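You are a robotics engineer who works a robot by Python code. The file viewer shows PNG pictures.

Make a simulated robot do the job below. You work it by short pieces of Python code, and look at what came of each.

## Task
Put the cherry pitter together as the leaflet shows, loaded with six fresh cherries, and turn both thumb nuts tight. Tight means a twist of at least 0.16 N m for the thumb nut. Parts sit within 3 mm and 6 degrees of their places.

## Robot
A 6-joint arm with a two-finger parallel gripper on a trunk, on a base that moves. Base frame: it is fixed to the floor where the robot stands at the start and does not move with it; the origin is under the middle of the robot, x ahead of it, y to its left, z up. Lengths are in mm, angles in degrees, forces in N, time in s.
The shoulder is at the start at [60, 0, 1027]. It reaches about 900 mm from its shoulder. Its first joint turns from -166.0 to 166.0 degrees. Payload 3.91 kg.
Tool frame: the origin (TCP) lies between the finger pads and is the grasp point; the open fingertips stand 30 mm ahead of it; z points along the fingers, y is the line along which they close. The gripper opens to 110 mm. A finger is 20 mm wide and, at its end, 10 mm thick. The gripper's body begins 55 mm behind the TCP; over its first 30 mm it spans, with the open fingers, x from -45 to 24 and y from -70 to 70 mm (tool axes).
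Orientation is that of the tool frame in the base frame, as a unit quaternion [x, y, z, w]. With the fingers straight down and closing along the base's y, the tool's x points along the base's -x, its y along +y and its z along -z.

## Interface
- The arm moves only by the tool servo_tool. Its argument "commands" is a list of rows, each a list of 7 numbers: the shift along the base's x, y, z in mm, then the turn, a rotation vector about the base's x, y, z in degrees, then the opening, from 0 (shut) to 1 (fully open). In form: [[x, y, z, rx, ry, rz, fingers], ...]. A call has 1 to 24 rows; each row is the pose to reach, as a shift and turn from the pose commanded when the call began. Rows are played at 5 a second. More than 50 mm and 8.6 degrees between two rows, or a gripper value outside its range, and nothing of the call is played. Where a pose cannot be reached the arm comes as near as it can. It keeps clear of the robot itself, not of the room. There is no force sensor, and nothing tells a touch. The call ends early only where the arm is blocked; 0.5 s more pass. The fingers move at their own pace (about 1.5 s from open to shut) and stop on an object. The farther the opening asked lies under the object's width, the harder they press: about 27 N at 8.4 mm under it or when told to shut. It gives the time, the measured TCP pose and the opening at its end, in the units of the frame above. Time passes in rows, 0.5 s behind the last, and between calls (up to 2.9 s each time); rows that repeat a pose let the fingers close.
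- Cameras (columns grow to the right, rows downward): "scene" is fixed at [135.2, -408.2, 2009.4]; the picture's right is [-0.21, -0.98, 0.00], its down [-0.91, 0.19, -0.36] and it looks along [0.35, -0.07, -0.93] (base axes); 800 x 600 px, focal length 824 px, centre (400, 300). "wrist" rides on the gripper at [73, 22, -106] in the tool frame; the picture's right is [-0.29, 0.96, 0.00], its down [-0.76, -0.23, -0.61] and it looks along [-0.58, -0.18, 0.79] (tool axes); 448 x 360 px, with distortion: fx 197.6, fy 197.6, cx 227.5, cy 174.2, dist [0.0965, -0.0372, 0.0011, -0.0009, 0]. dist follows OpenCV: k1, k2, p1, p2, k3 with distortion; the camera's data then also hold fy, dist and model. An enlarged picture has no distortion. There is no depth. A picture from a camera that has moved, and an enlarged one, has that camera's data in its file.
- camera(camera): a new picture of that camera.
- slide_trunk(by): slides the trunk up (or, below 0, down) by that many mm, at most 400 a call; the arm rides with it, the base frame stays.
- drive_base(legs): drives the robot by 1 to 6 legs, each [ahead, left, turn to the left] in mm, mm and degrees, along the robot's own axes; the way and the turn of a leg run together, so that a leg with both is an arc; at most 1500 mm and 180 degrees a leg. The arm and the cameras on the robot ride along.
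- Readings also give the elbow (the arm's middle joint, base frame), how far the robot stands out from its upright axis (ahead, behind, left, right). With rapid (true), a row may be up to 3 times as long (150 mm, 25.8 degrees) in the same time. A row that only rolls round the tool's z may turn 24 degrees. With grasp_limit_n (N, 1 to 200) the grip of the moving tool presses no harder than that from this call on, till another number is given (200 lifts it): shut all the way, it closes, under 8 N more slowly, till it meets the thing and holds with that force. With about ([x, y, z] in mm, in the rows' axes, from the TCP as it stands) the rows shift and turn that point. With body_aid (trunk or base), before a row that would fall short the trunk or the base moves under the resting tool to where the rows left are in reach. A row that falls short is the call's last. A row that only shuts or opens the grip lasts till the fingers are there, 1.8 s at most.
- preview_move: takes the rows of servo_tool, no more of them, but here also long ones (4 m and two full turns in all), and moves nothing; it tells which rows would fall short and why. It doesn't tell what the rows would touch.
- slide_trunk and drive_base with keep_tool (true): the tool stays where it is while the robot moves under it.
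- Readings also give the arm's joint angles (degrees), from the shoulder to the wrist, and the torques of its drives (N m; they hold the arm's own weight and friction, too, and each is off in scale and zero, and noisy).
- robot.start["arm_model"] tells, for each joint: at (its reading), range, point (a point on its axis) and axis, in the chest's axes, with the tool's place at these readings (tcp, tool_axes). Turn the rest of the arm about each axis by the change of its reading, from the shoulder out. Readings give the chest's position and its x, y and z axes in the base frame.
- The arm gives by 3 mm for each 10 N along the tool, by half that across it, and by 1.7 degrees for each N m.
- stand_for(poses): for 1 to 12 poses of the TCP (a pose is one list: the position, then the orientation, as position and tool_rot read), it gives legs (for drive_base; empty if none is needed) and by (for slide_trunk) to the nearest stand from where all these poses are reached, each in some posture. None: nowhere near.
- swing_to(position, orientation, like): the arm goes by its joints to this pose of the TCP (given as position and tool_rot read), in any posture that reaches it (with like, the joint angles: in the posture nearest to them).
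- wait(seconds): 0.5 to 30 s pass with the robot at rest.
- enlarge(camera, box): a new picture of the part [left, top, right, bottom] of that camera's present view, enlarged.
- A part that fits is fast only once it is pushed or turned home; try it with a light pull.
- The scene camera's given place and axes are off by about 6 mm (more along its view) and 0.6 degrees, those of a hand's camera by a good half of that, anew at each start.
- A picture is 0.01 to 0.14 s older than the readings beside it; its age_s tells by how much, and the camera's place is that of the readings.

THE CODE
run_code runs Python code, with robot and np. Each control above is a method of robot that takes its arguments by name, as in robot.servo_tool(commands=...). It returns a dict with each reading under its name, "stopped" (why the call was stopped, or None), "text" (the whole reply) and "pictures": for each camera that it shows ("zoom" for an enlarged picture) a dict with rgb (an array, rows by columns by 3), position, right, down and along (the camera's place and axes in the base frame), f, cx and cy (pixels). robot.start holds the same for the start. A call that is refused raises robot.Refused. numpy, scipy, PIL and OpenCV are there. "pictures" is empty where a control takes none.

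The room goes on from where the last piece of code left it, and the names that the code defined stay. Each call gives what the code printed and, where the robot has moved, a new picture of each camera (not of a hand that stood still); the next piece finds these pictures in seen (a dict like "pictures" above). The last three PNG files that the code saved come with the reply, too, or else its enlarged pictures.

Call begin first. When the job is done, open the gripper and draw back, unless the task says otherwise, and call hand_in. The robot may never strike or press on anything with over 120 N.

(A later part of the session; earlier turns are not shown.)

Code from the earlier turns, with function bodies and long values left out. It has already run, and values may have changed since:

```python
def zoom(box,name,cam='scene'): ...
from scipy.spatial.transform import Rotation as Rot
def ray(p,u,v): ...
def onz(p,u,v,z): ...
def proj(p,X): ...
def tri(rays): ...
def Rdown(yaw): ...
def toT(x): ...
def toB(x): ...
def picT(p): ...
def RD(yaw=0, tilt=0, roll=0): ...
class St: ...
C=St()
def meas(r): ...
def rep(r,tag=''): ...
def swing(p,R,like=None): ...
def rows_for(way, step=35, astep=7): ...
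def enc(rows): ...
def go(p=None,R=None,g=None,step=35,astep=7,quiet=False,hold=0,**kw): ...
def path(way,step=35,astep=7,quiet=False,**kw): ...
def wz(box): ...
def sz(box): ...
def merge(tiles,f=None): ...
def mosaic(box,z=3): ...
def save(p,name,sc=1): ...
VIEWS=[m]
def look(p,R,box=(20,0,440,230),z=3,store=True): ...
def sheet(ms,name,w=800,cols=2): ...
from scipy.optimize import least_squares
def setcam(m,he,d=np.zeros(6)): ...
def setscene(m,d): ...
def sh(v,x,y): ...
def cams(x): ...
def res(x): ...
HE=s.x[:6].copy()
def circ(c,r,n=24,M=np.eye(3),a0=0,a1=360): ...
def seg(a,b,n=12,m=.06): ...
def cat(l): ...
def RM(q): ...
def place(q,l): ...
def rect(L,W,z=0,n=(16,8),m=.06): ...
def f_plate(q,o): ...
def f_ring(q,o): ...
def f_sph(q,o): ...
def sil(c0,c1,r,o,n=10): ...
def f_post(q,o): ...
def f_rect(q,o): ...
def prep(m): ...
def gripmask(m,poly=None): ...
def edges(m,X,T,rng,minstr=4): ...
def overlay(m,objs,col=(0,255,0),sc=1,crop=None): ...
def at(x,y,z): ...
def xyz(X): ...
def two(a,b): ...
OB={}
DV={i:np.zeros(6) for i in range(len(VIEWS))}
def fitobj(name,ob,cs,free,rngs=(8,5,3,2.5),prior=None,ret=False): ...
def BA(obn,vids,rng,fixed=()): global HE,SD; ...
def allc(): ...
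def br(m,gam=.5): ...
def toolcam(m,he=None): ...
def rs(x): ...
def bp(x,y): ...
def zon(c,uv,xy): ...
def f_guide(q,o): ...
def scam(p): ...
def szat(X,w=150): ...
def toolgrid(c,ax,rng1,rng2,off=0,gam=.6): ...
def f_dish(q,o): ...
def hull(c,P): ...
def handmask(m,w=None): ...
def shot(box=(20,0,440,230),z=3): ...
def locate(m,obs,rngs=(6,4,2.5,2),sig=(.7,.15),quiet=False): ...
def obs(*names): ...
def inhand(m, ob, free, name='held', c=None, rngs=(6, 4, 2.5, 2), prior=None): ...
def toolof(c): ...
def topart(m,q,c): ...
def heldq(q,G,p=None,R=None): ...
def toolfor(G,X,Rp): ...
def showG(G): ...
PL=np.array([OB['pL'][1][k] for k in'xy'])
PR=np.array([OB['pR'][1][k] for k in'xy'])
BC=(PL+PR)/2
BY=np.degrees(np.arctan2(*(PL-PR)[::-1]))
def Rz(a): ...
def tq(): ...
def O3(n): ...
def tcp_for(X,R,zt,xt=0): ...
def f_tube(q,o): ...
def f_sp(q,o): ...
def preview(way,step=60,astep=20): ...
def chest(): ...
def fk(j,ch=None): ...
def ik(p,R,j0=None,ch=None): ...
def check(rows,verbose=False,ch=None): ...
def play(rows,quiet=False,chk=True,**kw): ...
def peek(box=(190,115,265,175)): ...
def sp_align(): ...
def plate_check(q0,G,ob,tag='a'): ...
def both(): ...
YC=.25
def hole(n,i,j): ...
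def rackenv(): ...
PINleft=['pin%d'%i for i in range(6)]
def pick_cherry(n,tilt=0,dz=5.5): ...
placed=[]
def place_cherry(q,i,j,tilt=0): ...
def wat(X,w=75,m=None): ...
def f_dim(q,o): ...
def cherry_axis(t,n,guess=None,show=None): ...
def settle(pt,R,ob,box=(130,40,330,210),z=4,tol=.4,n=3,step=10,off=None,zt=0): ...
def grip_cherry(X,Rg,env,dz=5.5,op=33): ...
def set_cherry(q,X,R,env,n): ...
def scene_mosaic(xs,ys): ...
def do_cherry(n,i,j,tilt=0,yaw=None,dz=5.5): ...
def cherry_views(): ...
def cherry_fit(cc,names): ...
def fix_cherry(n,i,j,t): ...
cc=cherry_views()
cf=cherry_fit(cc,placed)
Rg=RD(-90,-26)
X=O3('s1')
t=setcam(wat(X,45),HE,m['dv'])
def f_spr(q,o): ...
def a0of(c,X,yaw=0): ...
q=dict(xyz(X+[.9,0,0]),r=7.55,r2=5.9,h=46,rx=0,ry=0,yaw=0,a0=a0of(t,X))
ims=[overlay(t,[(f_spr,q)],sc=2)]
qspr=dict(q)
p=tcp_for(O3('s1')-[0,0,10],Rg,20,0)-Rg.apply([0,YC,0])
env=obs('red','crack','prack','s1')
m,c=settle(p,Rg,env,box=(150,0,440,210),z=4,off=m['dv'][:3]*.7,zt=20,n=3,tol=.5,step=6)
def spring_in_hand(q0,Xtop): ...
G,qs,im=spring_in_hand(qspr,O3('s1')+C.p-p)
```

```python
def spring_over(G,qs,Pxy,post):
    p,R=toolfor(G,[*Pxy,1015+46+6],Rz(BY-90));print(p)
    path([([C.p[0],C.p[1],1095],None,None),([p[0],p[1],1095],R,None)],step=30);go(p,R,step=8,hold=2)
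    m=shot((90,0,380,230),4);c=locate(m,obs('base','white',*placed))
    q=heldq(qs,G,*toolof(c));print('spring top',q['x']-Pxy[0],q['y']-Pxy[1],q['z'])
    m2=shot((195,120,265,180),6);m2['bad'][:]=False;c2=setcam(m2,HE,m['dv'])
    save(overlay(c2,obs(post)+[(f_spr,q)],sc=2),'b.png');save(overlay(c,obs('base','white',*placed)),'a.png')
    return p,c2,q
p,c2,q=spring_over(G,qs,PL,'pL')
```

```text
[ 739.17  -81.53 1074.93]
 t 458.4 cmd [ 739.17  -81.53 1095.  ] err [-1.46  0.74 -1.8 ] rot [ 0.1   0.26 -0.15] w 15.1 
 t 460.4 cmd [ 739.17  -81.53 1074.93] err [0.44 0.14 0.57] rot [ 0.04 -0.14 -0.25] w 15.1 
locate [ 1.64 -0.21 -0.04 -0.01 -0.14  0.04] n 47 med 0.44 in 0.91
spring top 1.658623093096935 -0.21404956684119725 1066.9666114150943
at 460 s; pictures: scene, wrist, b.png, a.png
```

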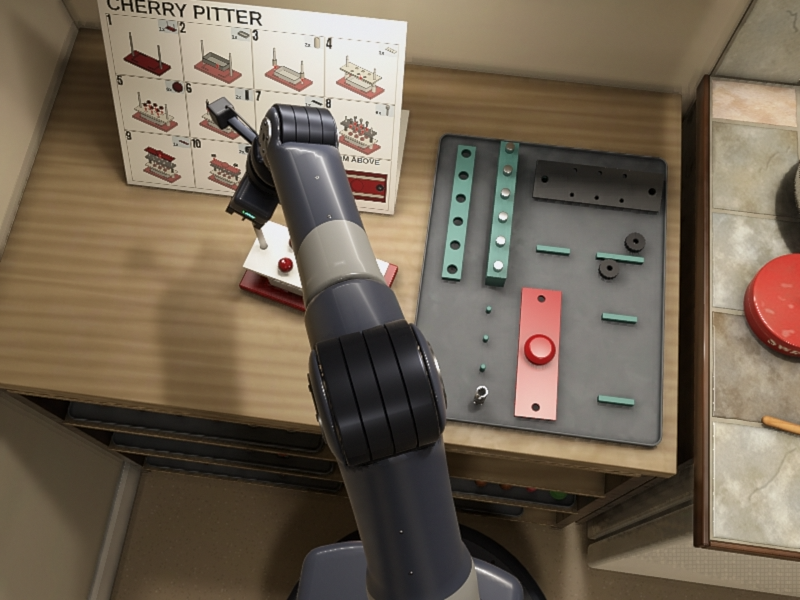

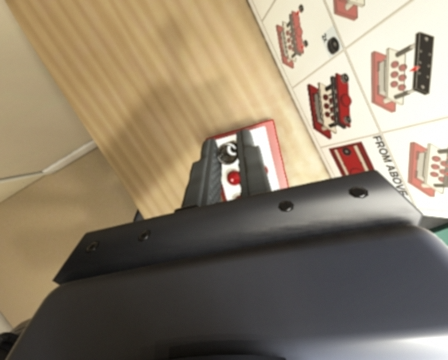

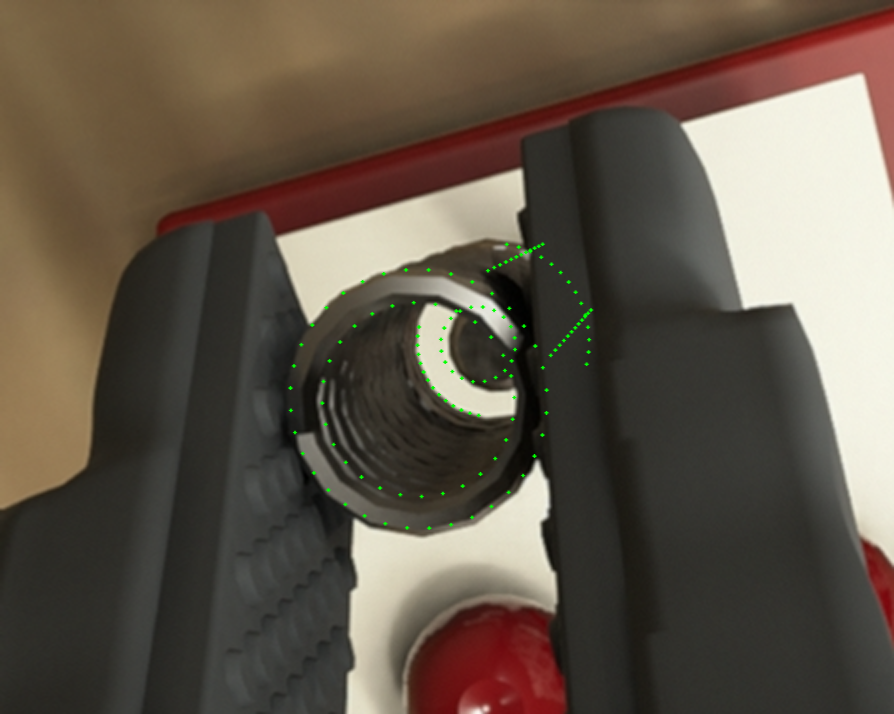

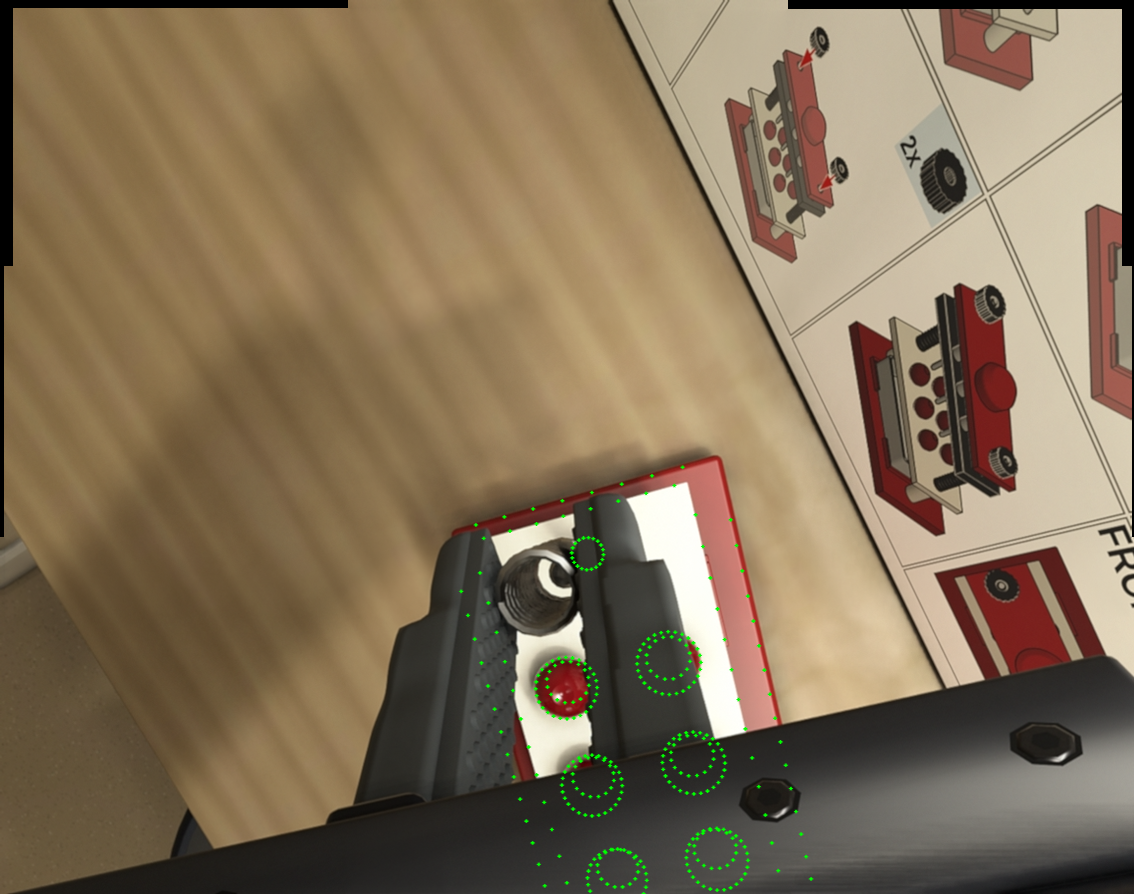

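```python
def spring_down(p0):
    ims=[]
    for dz in(12,24,32,50,75,97,103):
        go(p0-[0,0,dz],step=4 if dz<60 else 6);ims.append(peek());tq()
        assert abs(C.mp[2]-C.p[2])<2.8
    return ims
ims=spring_down(p);sheet(ims,'a.png',w=400,cols=4)
```

```text
t 461.5 cmd [ 739.17  -81.53 1062.93] err [ 0.38  0.01 -0.53] rot [-0.15  0.19 -0.24] w 15.1 
   tq [-0.02, -17.01, 0.82, -7.16, 0.34, -0.23, -0.01]
 t 463.3 cmd [ 739.17  -81.53 1050.93] err [-1.04 -0.49 -1.03] rot [-0.16 -0.03 -0.02] w 15.1 
   tq [-0.51, -17.73, 1.03, -7.07, 0.35, -0.18, -0.08]
 t 464.7 cmd [ 739.17  -81.53 1042.93] err [-1.48 -0.43  0.27] rot [ 0.19  0.03 -0.2 ] w 15.1 
   tq [0.28, -17.33, 1.0, -7.14, 0.33, -0.21, -0.05]
 t 466.2 cmd [ 739.17  -81.53 1024.93] err [0.3  1.46 0.77] rot [ 0.03  0.02 -0.21] w 15.1 
   tq [0.56, -17.24, 0.88, -6.31, 0.54, -0.33, -0.11]
 t 467.6 cmd [739.17 -81.53 999.93] err [ 0.86 -0.14  0.97] rot [ 0.03  0.02 -0.21] w 15.1 
   tq [-1.42, -18.07, 0.88, -5.65, 0.72, 0.06, -0.1]
 t 468.7 cmd [739.17 -81.53 977.93] err [0.06 0.   0.67] rot [ 0.03  0.02 -0.21] w 15.1 
   tq [0.08, -18.4, 0.86, -6.12, 0.41, -0.3, -0.08]
 t 469.2 cmd [739.17 -81.53 971.93] err [-0.06 -0.25  1.47] rot [ 0.03  0.02 -0.21] w 15.2 
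   tq [-0.91, -16.68, 1.05, -5.74, 0.29, -0.27, -0.03]
at 469 s; pictures: scene, wrist, a.png
```

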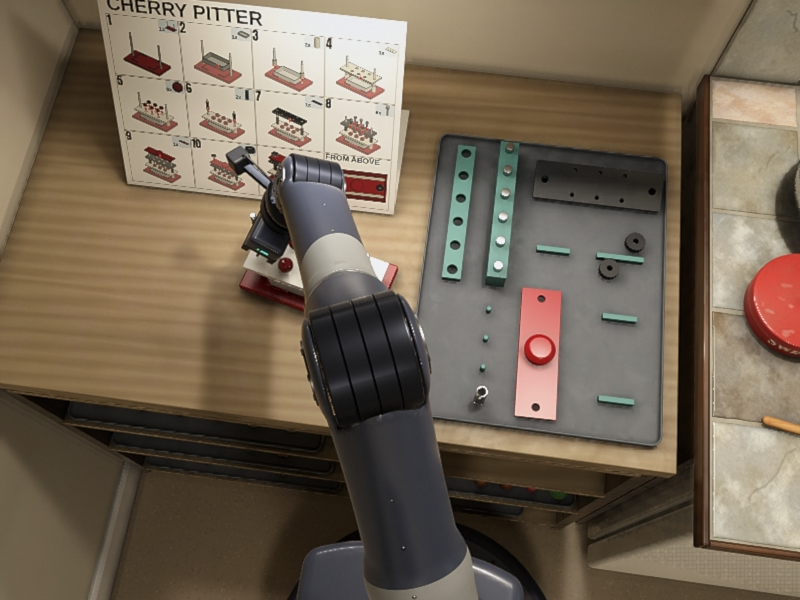

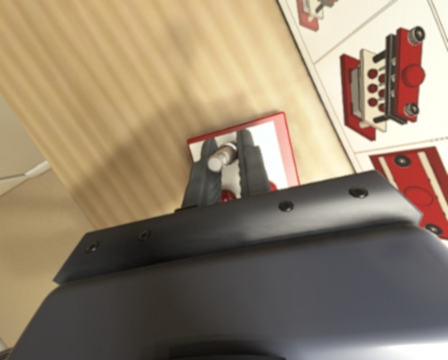

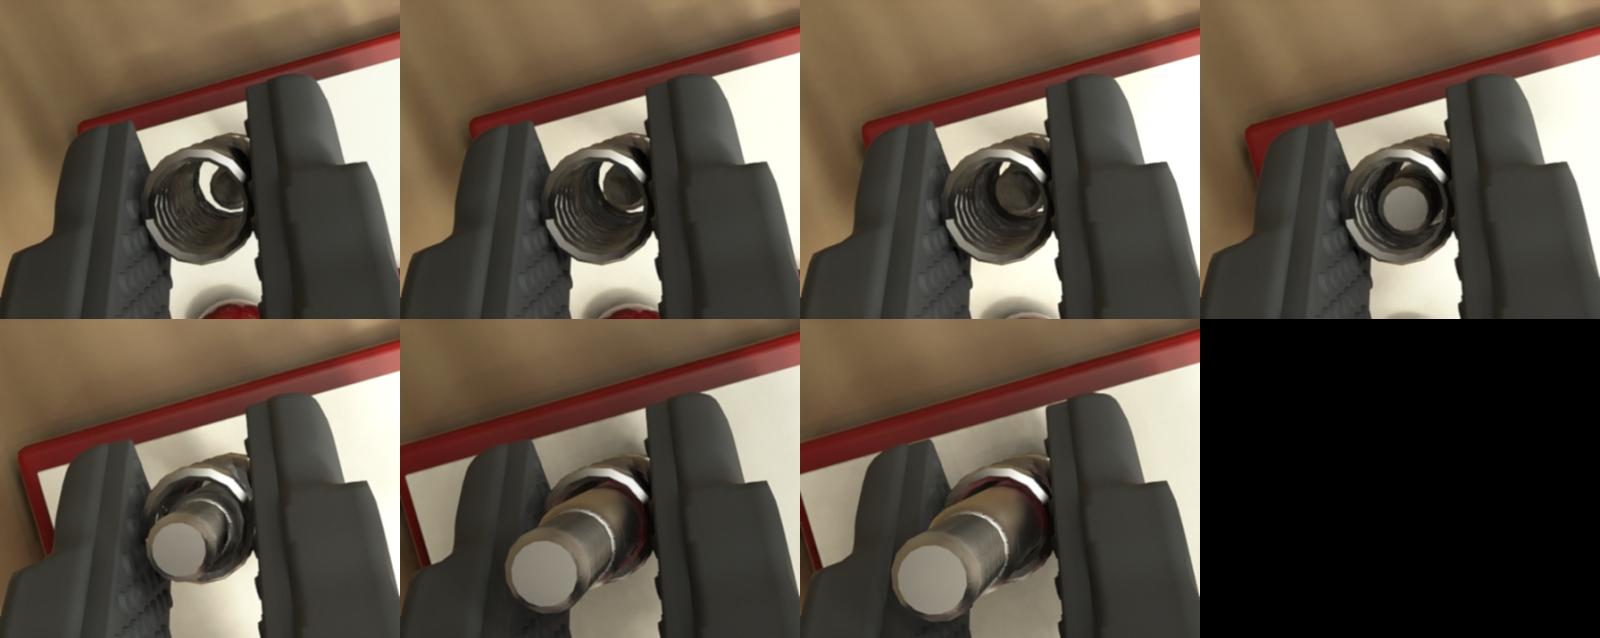

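```python
go(g=27/110,hold=2);go([C.p[0],C.p[1],1090],step=15)
X=O3('s2')+[.5,0,0];p=tcp_for(X-[0,0,10],Rg,20,0)-Rg.apply([0,YC,0])
path([([650,-400,1080],Rg,None),([p[0],p[1],1000],Rg,None)]);go(p+[0,0,28],step=15,hold=2)
m=shot((150,0,440,210),4);c=locate(m,obs('red','crack','prack'))
t=prep(setcam(wat(X,60),HE,m['dv']))
q=dict(qspr,**xyz(X),rx=0,ry=0,a0=a0of(t,X))
fitobj('spring',(f_spr,q),[t],['x','y'],rngs=(12,6));fitobj('spring',(f_spr,q),[t],['x','y','rx','ry'],rngs=(6,4,3),prior=dict(rx=1,ry=1))
ims=[overlay(t,[(f_spr,q)],sc=2)]
OB['s2']=(f_ring,dict(x=q['x'],y=q['y'],z=q['z'],r=q['r'],r2=q['r2']))
p=tcp_for(O3('s2')-[0,0,10],Rg,20,0)-Rg.apply([0,YC,0])
m,c=settle(p,Rg,obs('red','s2'),box=(150,60,380,210),z=4,off=m['dv'][:3]*.7,zt=20,n=3,tol=.5,step=6)
go(g=0,grasp_limit_n=10,hold=2)
go(C.p+[0,0,16],step=3);go(C.p+[0,0,40],step=15)
G,qs,im=spring_in_hand(qspr,O3('s2')+C.p-p);ims.append(im);sheet(ims,'c.png')
assert 14<C.w<16.5
p,c2,q=spring_over(G,qs,PR,'pR')
```

```text
t 470.2 cmd [739.17 -81.53 971.93] err [-0.31 -0.44  0.87] rot [-0.07  0.08 -0.1 ] w 27.3 
 t 472.2 cmd [ 739.17  -81.53 1090.  ] err [-1.61  0.27  0.3 ] rot [-0.07  0.08 -0.1 ] w 27.3 
 t 476.2 cmd [ 568.93 -416.69 1000.  ] err [-0.76 -1.    1.7 ] rot [ 0.03 -0.08  0.05] w 27.3 
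 t 477.6 cmd [ 568.93 -416.69  946.3 ] err [-0.56  0.56 -0.1 ] rot [ 0.03 -0.08  0.05] w 27.3 
locate [-0.38  0.6  -0.08  0.2   0.01 -0.24] n 33 med 0.19 in 1.0
spring {'x': 568.65, 'y': -408.01, 'z': 910.33, 'r': 7.58, 'r2': 5.67, 'h': 46.0, 'rx': 0.0, 'ry': 0.0, 'yaw': 0.0, 'a0': -156.67} n 91 med 0.74 in 0.59
spring {'x': 568.64, 'y': -408.03, 'z': 910.33, 'r': 7.58, 'r2': 5.67, 'h': 46.0, 'rx': -0.02, 'ry': 0.04, 'yaw': 0.0, 'a0': -156.67} n 87 med 0.58 in 0.74
settle 0 err [ 0.48 -0.85 -0.26] rot [-0. -0. -0.] reading [ 0.35 -1.64  0.9 ]
settle 1 err [-0.04  0.18  0.35] rot [-0. -0. -0.] reading [-0.32 -0.6  -0.5 ]
 t 481.5 cmd [ 568.28 -416.54  918.56] err [-0.19 -0.32 -0.66] rot [-0.15  0.08 -0.08] w 15.5 
 t 483.2 cmd [ 568.28 -416.54  934.56] err [ 1.08 -0.31 -0.16] rot [ 0.06  0.37 -0.1 ] w 15.5 
 t 484.4 cmd [ 568.28 -416.54  974.56] err [ 1.55 -0.46 -0.06] rot [ 0.06  0.37 -0.1 ] w 15.5 
spring {'x': 568.68, 'y': -407.78, 'z': 966.59, 'r': 7.58, 'r2': 5.67, 'h': 46.0, 'rx': 0.0, 'ry': 0.0, 'yaw': 0.0, 'a0': -157.1} n 84 med 1.25 in 0.42
spring {'x': 568.76, 'y': -407.69, 'z': 966.59, 'r': 7.58, 'r2': 5.67, 'h': 46.0, 'rx': -0.35, 'ry': 0.31, 'yaw': 0.0, 'a0': -157.1} n 76 med 0.55 in 0.71
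in hand [ 4.46  0.48 11.05] [-26.35   0.28  89.86]
[ 700.53 -241.7  1074.92]
 t 488.2 cmd [ 700.53 -241.7  1095.  ] err [-0.12  0.42  0.2 ] rot [-0.17  0.06 -0.12] w 15.5 
 t 489.3 cmd [ 700.53 -241.7  1074.92] err [-1.35 -0.01 -0.42] rot [-0.18  0.21 -0.09] w 15.5 
locate [ 0.77 -0.5  -0.51 -0.    0.04 -0.13] n 267 med 0.63 in 0.67
spring top 0.787057423548049 -0.5110770136495546 1066.4829990250703
at 489 s; pictures: scene, wrist, c.png, b.png, a.png
```

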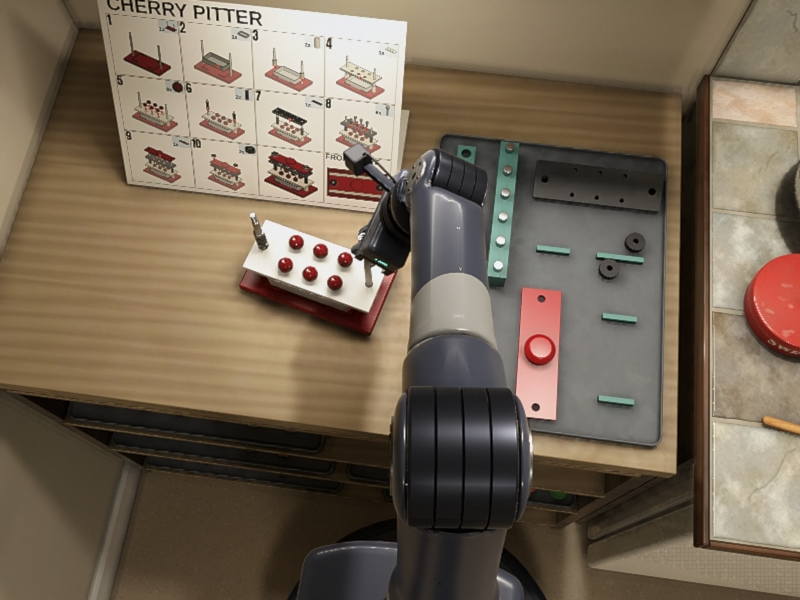

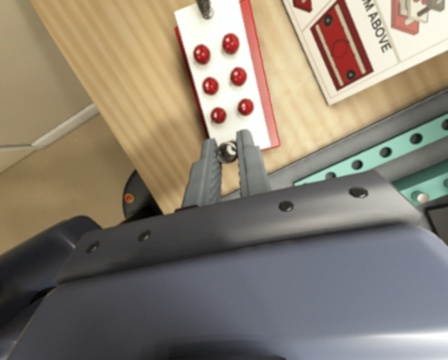

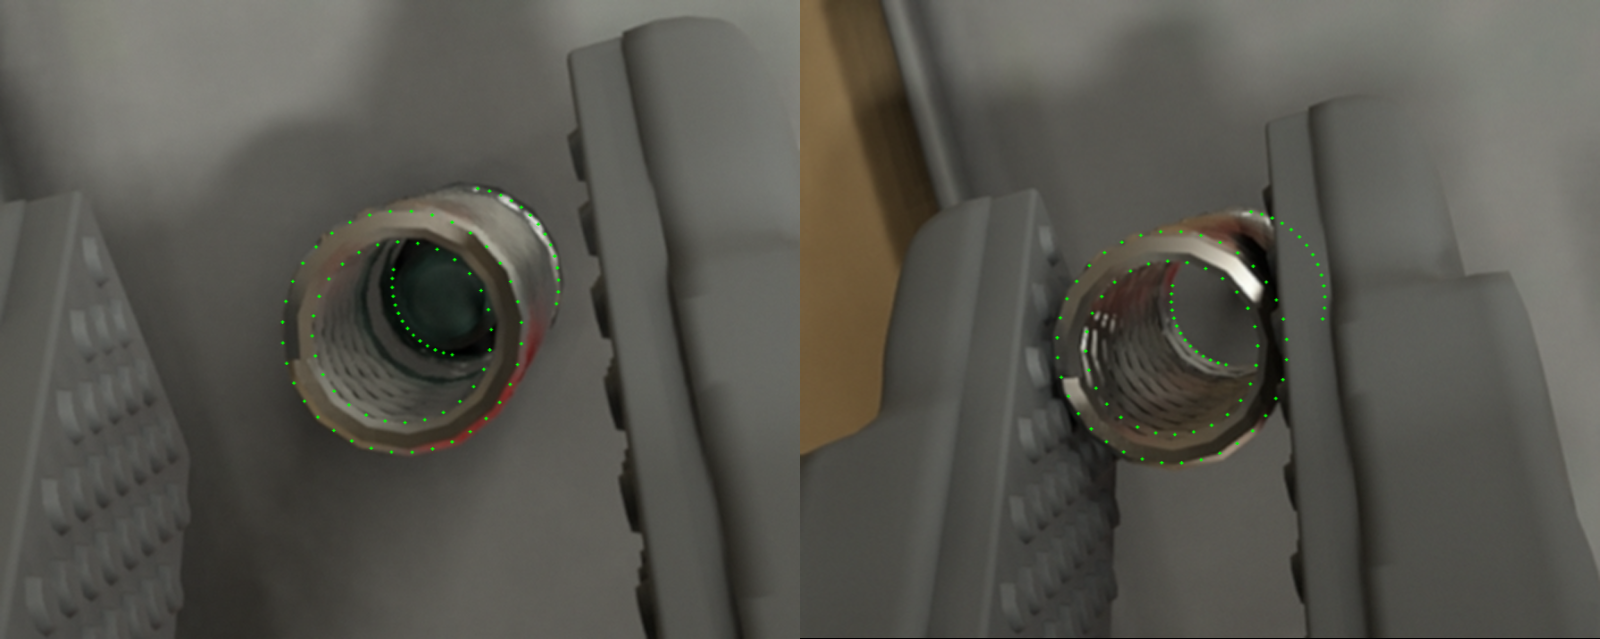

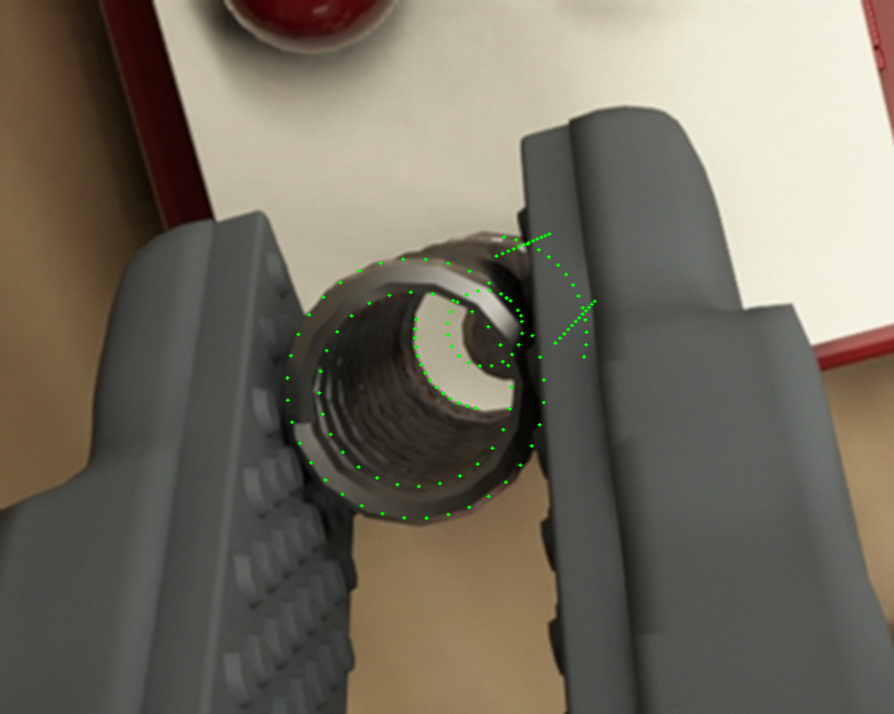

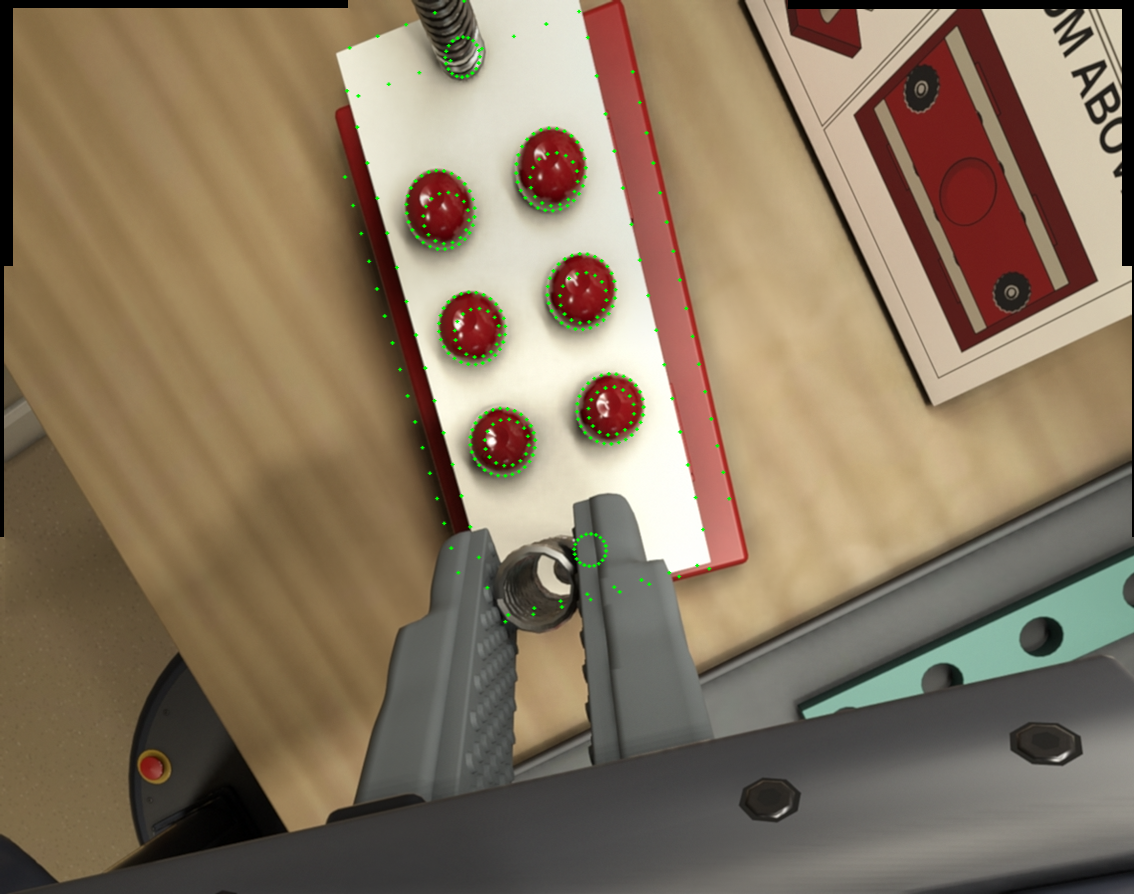

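```python
d=c2['right']*1.4-c2['down']*.15;d[2]=0;print(d);p=p+d
go(p,hold=1)
m2=shot((195,120,265,180),6);m2['bad'][:]=False;c2=setcam(m2,HE);q=heldq(qs,G)
save(overlay(c2,[(f_spr,q),(f_ring,dict(q,z=1014,r=4,r2=.1))],sc=2),'b.png')
```

```text
[ 1.28 -0.54  0.  ]
 t 489.9 cmd [ 701.81 -242.24 1074.92] err [-0.39  0.47  1.08] rot [-0.18  0.21 -0.09] w 15.5
at 490 s; pictures: scene, wrist, b.png
```

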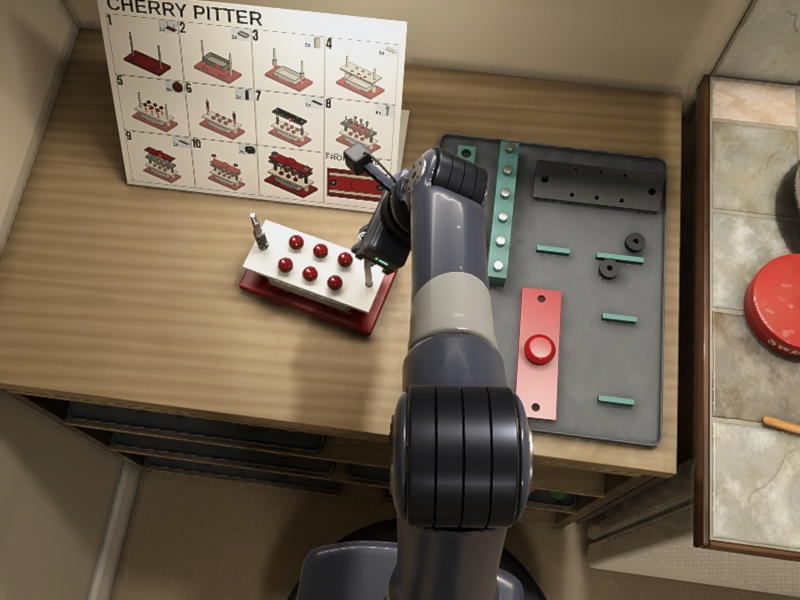

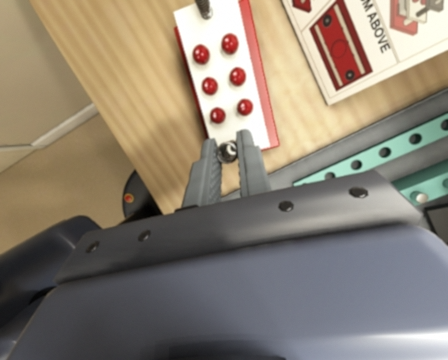

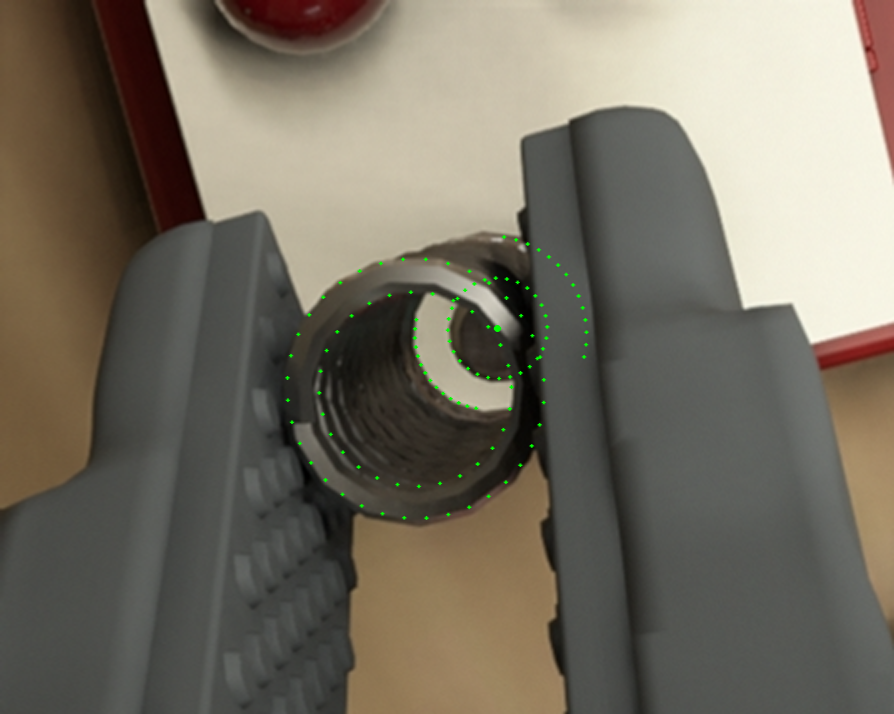

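```python
ims=spring_down(p+[-.4,0,0]);sheet(ims,'a.png',w=400,cols=4)
go(g=27/110,hold=2);go([C.p[0],C.p[1],1085],step=15)
go(g=1,grasp_limit_n=200)
n0=len(VIEWS)
for pp,R in(([*BC,1075],RD(-100)),([700,-200,1075],RD(-40)),([700,-160,1075],RD(0,12)),([720,-190,1075],RD(45)),([*BC,1075],RD(90))):
    go(pp,R,quiet=True,hold=1);m=shot();VIEWS.append(m);DV[len(VIEWS)-1]=np.zeros(6)
def refit(names,fixed_names,ms,free,rngs=(6,4,2.5,2)):
    # alternate camera and part fits
    for rng in rngs:
        keys=[(n,k) for n in names for k in free.get(n,free['*']) if k in obs(n)[0][1]]
        cs=[setcam(m,HE,m.get('dv',np.zeros(6))) for m in ms];D=[]
        for j,c in enumerate(cs):
            for n in names+fixed_names:
                f,q=obs(n)[0];i,e,nn=edges(c,*f(q,c['position']),rng)
                if len(i)>4: D.append((j,n,i,e,nn))
        nv=len(ms);x0=np.r_[np.concatenate([m.get('dv',np.zeros(6)) for m in ms]),[obs(n)[0][1][k] for n,k in keys]];cc=max(.4,rng/6)
        def rs(x):
            cs=[setcam(m,HE,x[6*j:6*j+6]) for j,m in enumerate(ms)];qs={n:dict(obs(n)[0][1]) for n in names+fixed_names}
            for (n,k),v in zip(keys,x[6*nv:]): qs[n][k]=v
            r=np.concatenate([((proj(cs[j],obs(n)[0][0](qs[n],cs[j]['position'])[0][i])-e)*nn).sum(1) for j,n,i,e,nn in D])
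            return np.r_[np.sign(r)*cc*np.sqrt(np.log1p((r/cc)**2)),x[:6*nv]/np.tile([.7,.7,.7,.15,.15,.15],nv),(x[6*nv:]-x0[6*nv:])/5]
        s=least_squares(rs,x0,max_nfev=8)
        for j,m in enumerate(ms): m['dv']=s.x[6*j:6*j+6]
        for (n,k),v in zip(keys,s.x[6*nv:]): obs(n)[0][1][k]=v
    print('med',np.median(abs(s.fun)).round(2))
    for n in names: print(n,{k:round(float(v),2) for k,v in obs(n)[0][1].items()})
    return [setcam(m,HE,m['dv']) for m in ms]
for n,P_ in(('s1',PL),('s2',PR)): OB[n]=(f_ring,dict(x=P_[0],y=P_[1],z=963.7,r=7.55))
for n in('pL','pR'): OB[n][1].update(h0=23,h1=48,rx=0,ry=0)
OB['white'][1].update(x=722.2,rx=0,ry=0)
cc=refit(['white','base','pL','pR','s1','s2'],['red','prack','crack'],VIEWS[n0:],{'*':['x','y','z','yaw']})
sheet([overlay(c,obs('white','base','pL','pR','s1','s2')) for c in cc[1:]],'b.png')
```

```text
t 491.0 cmd [ 701.41 -242.24 1062.92] err [-0.95 -1.03  0.58] rot [-0.18  0.21 -0.09] w 15.5 
   tq [0.26, -13.87, 0.84, -6.55, 0.45, -0.1, -0.06]
 t 491.9 cmd [ 701.41 -242.24 1050.92] err [-0.7  -0.21 -0.62] rot [-0.18  0.25 -0.24] w 15.5 
   tq [0.43, -14.31, 0.83, -6.13, 0.46, -0.13, -0.09]
 t 492.8 cmd [ 701.41 -242.24 1042.92] err [-0.93  0.14  0.88] rot [-0.27  0.15 -0.16] w 15.5 
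   tq [0.78, -14.48, 0.61, -6.04, 0.54, -0.2, -0.11]
 t 494.0 cmd [ 701.41 -242.24 1024.92] err [-0.94  0.77  0.08] rot [-0.27  0.15 -0.16] w 15.5 
   tq [-0.12, -14.68, 0.77, -6.01, 0.47, -0.14, -0.05]
 t 495.3 cmd [ 701.41 -242.24  999.92] err [0.27 0.03 0.48] rot [-0.18  0.25 -0.24] w 15.5 
   tq [0.62, -15.26, 0.87, -6.08, 0.33, -0.29, -0.06]
 t 496.4 cmd [ 701.41 -242.24  977.92] err [-1.24 -0.5   0.08] rot [-0.18  0.25 -0.24] w 15.5 
   tq [-0.03, -15.65, 0.98, -5.29, 0.38, -0.08, -0.06]
 t 496.9 cmd [ 701.41 -242.24  971.92] err [-2.41 -0.17  1.08] rot [-0.09  0.14 -0.1 ] w 15.6 
   tq [0.71, -15.23, 0.94, -4.8, 0.18, 0.05, -0.07]
 t 497.8 cmd [ 701.41 -242.24  971.92] err [ 0.09 -0.35  0.28] rot [-0.25  0.13 -0.11] w 26.5 
 t 499.9 cmd [ 701.41 -242.24 1085.  ] err [-0.17 -2.35 -3.1 ] rot [-0.25  0.13 -0.11] w 26.5 
 t 501.2 cmd [ 701.41 -242.24 1085.  ] err [-0.88 -0.9  -0.8 ] rot [-0.26 -0.04 -0.05] w 110.0 
med 0.28
white {'x': 721.55, 'y': -154.37, 'z': 918.29, 'yaw': 76.45, 'rx': 0.0, 'ry': 0.0, 'L': 194.3, 'W': 80.05, 'd': 82.11, 'r': 5.73, 'hx': 38.05, 'hy': 19.02, 'hr': 7.91}
base {'x': 722.5, 'y': -152.84, 'z': 876.81, 'yaw': 76.43, 'rx': 0.69, 'ry': 0.05, 'L': 206.85, 'W': 113.75}
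pL {'x': 741.59, 'y': -73.98, 'z': 1016.33, 'r': 2.99, 'R': 4.93, 'rx': 0.0, 'ry': 0.0, 'h0': 23.0, 'h1': 48.0}
pR {'x': 703.37, 'y': -233.12, 'z': 1015.12, 'r': 3.01, 'R': 4.91, 'rx': 0.0, 'ry': 0.0, 'h0': 23.0, 'h1': 48.0}
s1 {'x': 740.89, 'y': -73.64, 'z': 965.25, 'r': 7.55}
s2 {'x': 702.83, 'y': -234.19, 'z': 963.76, 'r': 7.55}
at 510 s; pictures: scene, wrist, a.png, b.png
```

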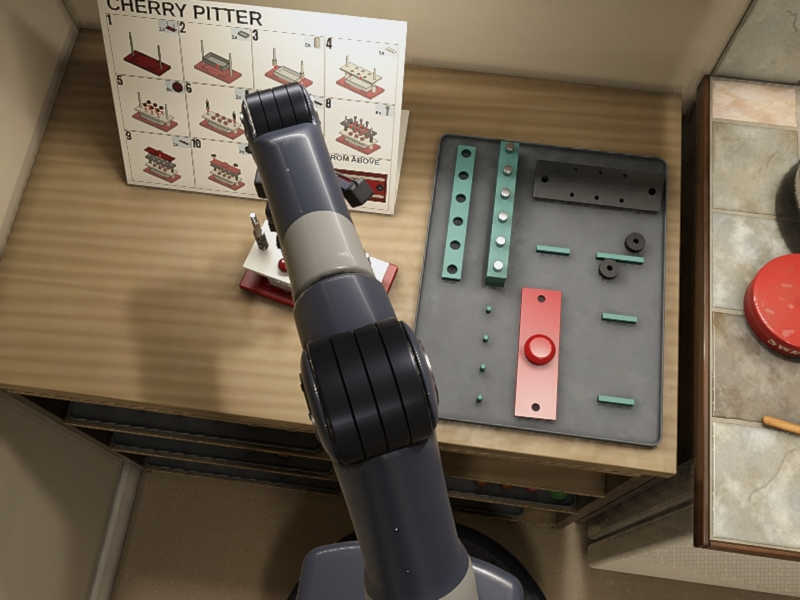

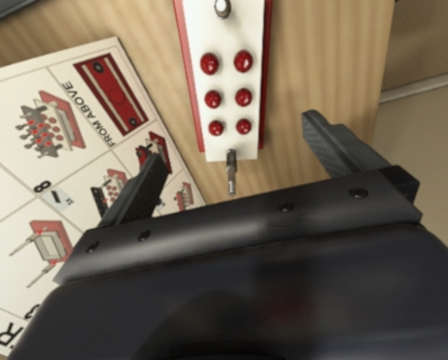

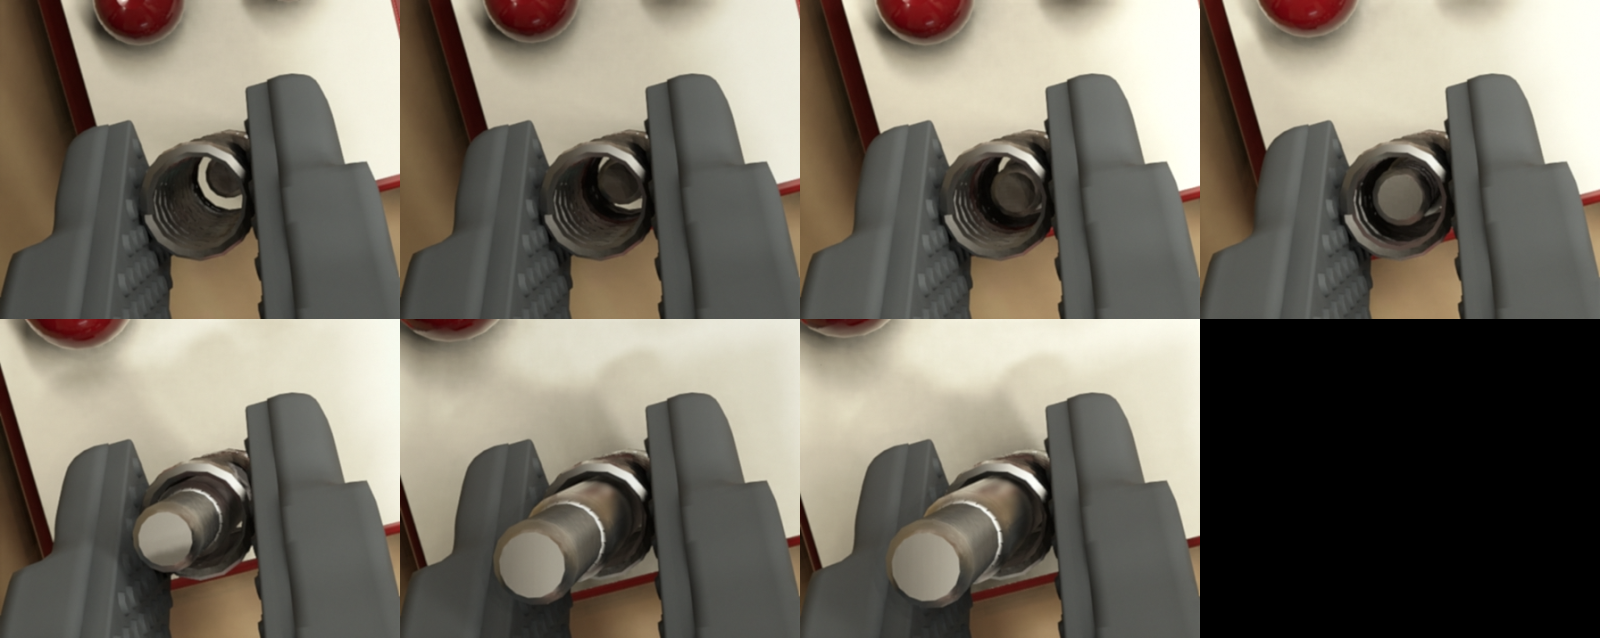

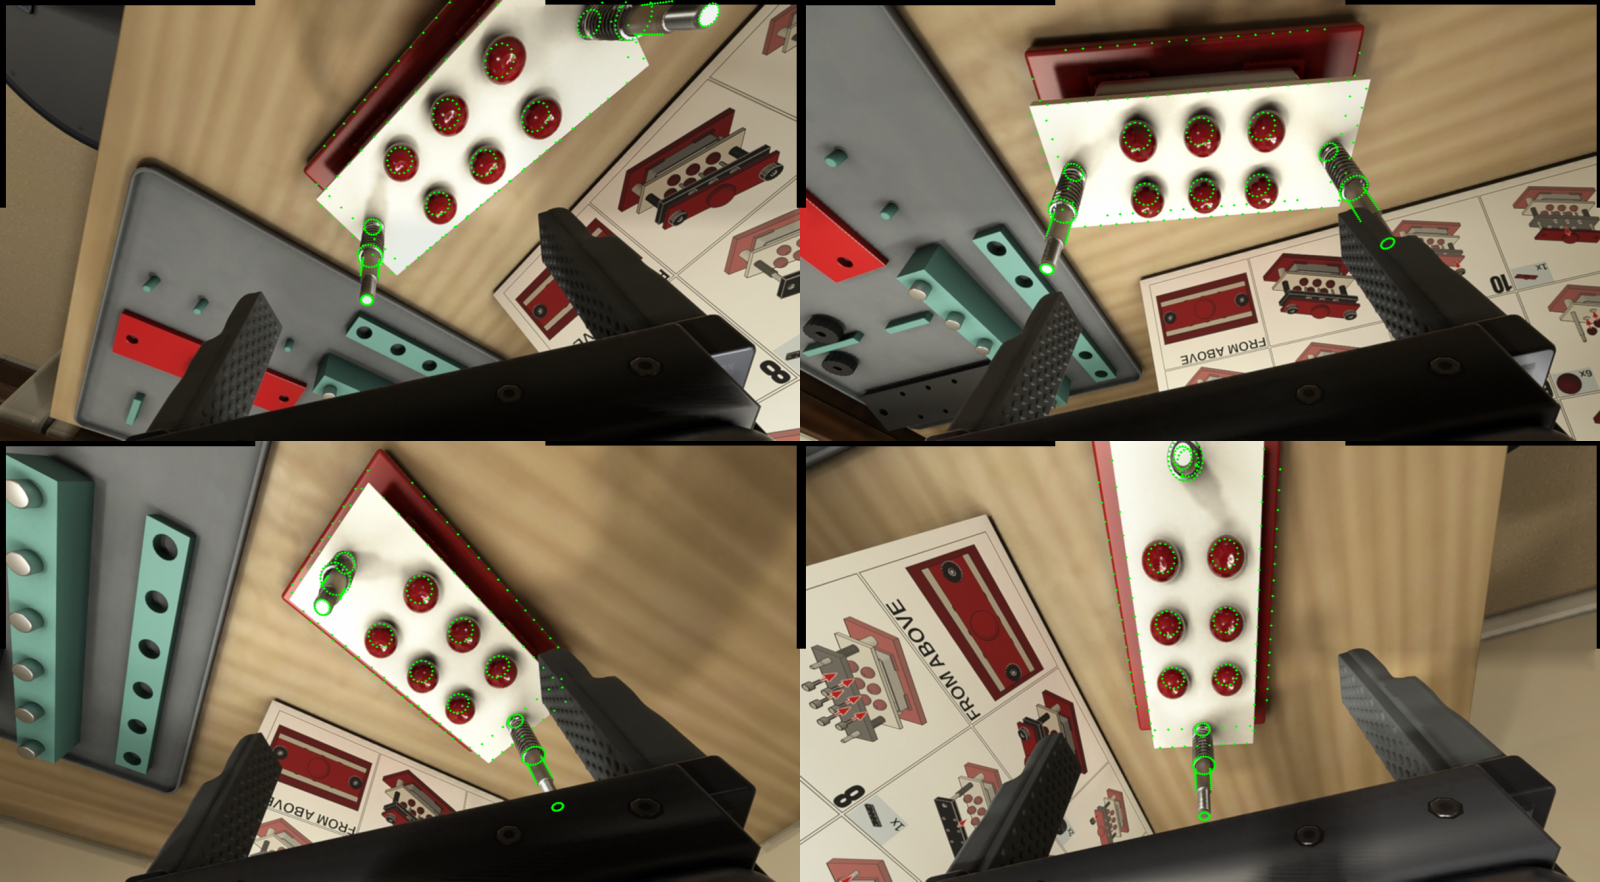

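```python
DOWN=Rot.from_quat([0,1,0,0])
qb=OB['black'][1];Mb=RM(qb);Rg=Rot.from_matrix(Mb)*DOWN;nb=Mb[:,2]
go([760,-400,1075],RD(90),g=80/110,quiet=True)
ms=[]
for pp,R in((O3('black')+nb*110+[0,20,0],Rg),([860,-600,985],RD(80,20)),([850,-540,985],RD(-60,30)),([860,-555,985],RD(0,15)),(O3('black')+nb*70,Rg)):
    go(pp,R,quiet=True,hold=1);ms.append(shot())
qb['x']-=2
cc=refit(['black','n1','n2'],['red','prack','crack']+PINleft,ms,{'*':['x','y','z','yaw','rx','ry']},rngs=(10,6,3,2))
sheet([overlay(dict(c,rgb=br(c,.6)),obs('black','n1','n2')) for c in cc[1:]],'a.png')
```

```text
med 0.17
black {'x': 923.28, 'y': -556.03, 'z': 884.98, 'yaw': 89.84, 'rx': -21.16, 'ry': 0.12, 'L': 194.33, 'W': 58.03, 'd': 82.2, 'r': 5.69, 'hx': 38.03, 'hy': 19.01, 'hr': 3.54}
n1 {'x': 839.3, 'y': -617.22, 'z': 878.61, 'r': 4.29}
n2 {'x': 790.29, 'y': -580.24, 'z': 878.15, 'r': 4.46}
at 526 s; pictures: scene, wrist, a.png
```

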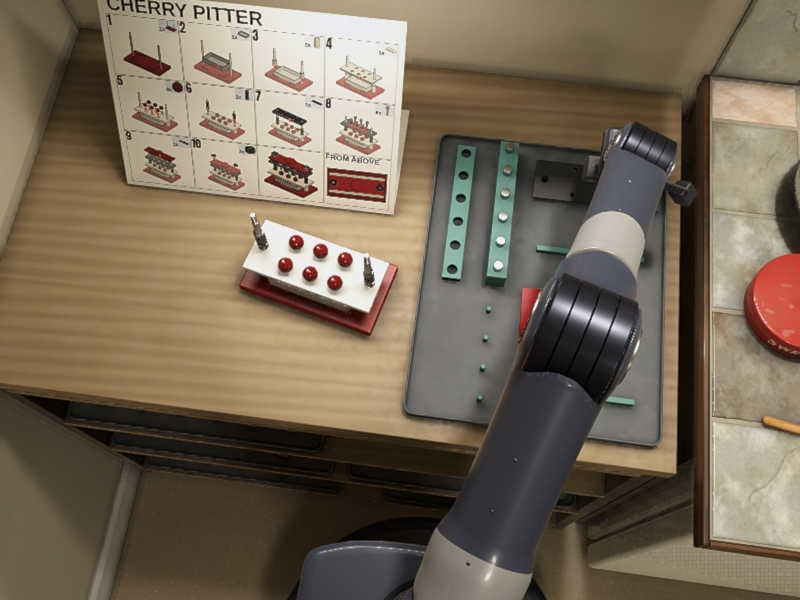

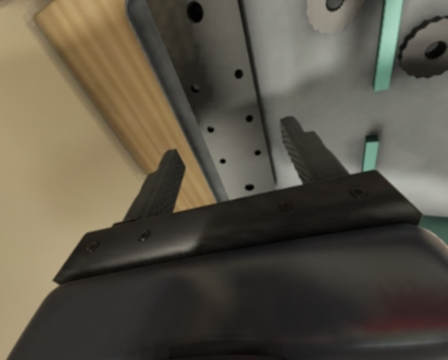

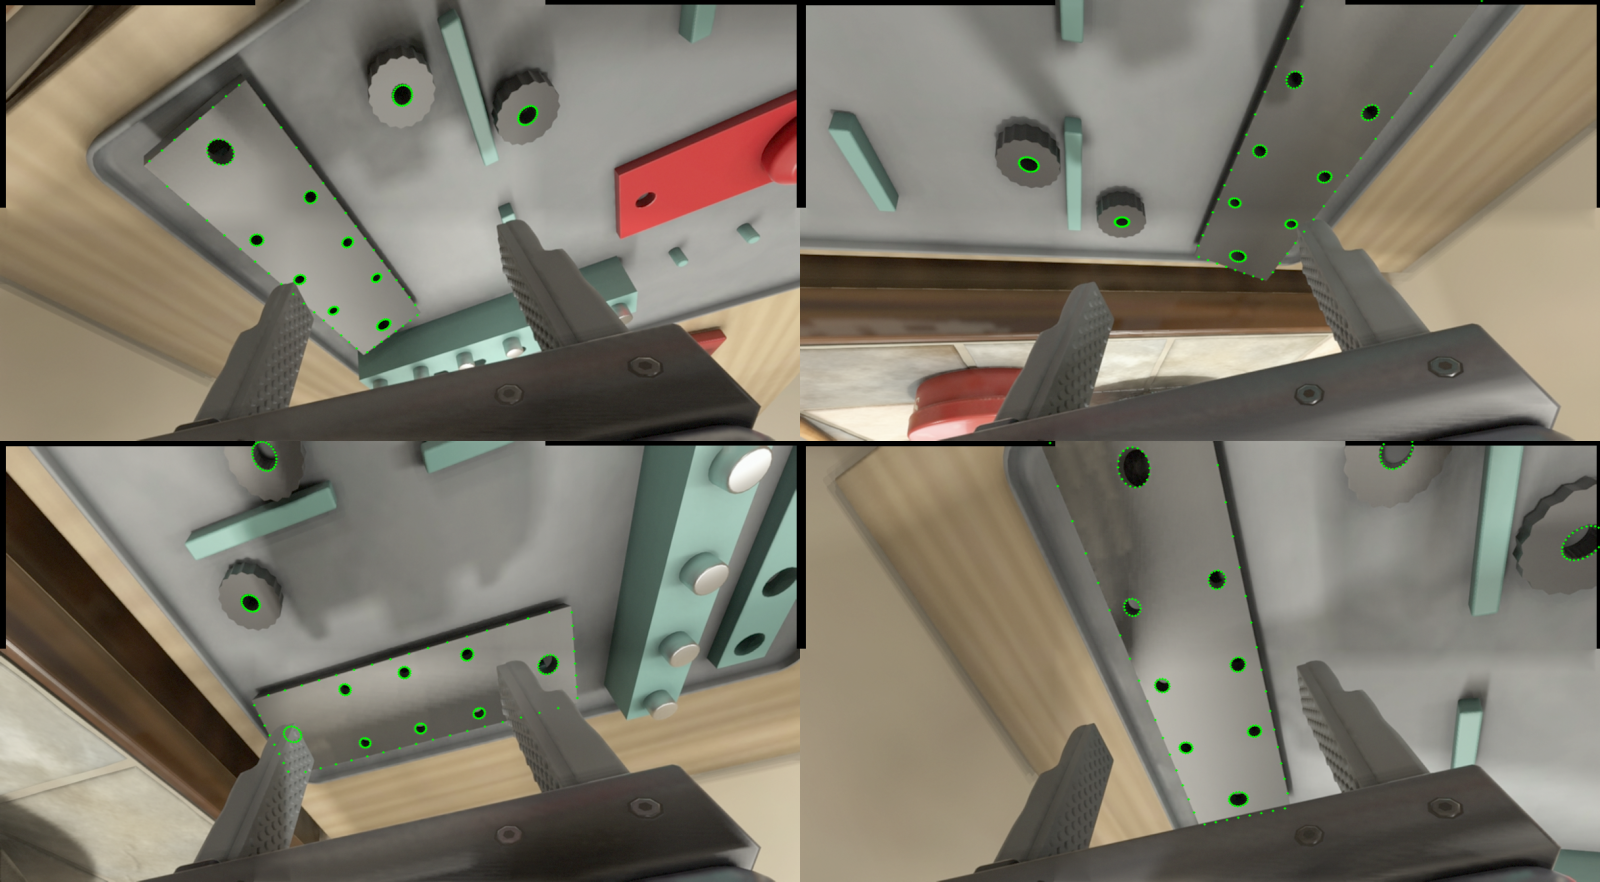

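```python
Mb=RM(qb);Rg=Rot.from_matrix(Mb)*DOWN;nb=Mb[:,2]
p=O3('black')-Rg.apply([0,YC,30-5.3])
go(p+nb*25,Rg,g=64/110,step=10,hold=2)
env=obs('black','n1','n2')
m=shot((90,0,400,210),3);c=locate(m,env)
m,c=settle(p+nb*6,Rg,env,box=(90,0,400,210),z=3,off=m['dv'][:3]*.7,zt=25,n=3,tol=.5,step=5)
m,c=settle(p,Rg,env,box=(90,0,400,210),z=3,off=C.off,zt=25,n=2,tol=.6,step=2);tq()
save(overlay(dict(c,rgb=br(c,.6)),env),'a.png')
go(g=0,grasp_limit_n=200,hold=2);tq()
go(C.p+[0,0,15],step=3);tq()
m=shot((90,0,400,210),4)
q=dict(qb,z=qb['z']+15);G=inhand(m,(f_plate,q),['x','y','z','yaw','rx','ry'],rngs=(10,6,3,2));showG(G)
save(overlay(setcam(dict(m,rgb=br(m,.6)),HE),[(f_plate,q)]),'b.png')
```

```text
t 526.9 cmd [ 905.57 -555.88  931.42] err [-1.54  0.5   0.88] rot [-0.09 -0.04  0.1 ] w 63.9 
locate [ 0.01 -0.48  0.11 -0.04 -0.02  0.15] n 108 med 0.16 in 0.94
settle 0 err [-0.18 -0.31  0.89] rot [-0.04 -0.03  0.1 ] reading [-1.59  0.17  0.4 ]
settle 0 err [ 0.05 -0.65  0.42] rot [-0.06 -0.04  0.1 ] reading [ 0.17 -0.14 -0.61]
settle 1 err [ 0.15 -0.63  0.05] rot [-0.06 -0.03  0.1 ] reading [ 0.13 -0.04 -0.31]
   tq [0.19, -23.28, 1.01, -6.5, 0.08, -0.42, -0.07]
 t 530.3 cmd [ 914.55 -555.11  907.69] err [-0.14 -0.58  0.41] rot [-0.19  0.2   0.01] w 57.8 
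   tq [0.44, -21.74, 0.93, -5.77, 0.05, -0.39, -0.09]
 t 531.7 cmd [ 914.55 -555.11  922.69] err [-0.33 -0.33 -0.19] rot [-0.15  0.3   0.12] w 57.8 
   tq [0.32, -23.96, 0.79, -7.61, 0.12, -0.47, -0.07]
held {'x': 923.16, 'y': -554.98, 'z': 899.58, 'yaw': 89.77, 'rx': -21.17, 'ry': -0.07, 'L': 194.33, 'W': 58.03, 'd': 82.2, 'r': 5.69, 'hx': 38.03, 'hy': 19.01, 'hr': 3.54} n 105 med 0.23 in 0.93
in hand [-0.2   0.32 24.66] [-0.01 -0.15 -0.13]
at 532 s; pictures: scene, wrist, a.png, b.png
```

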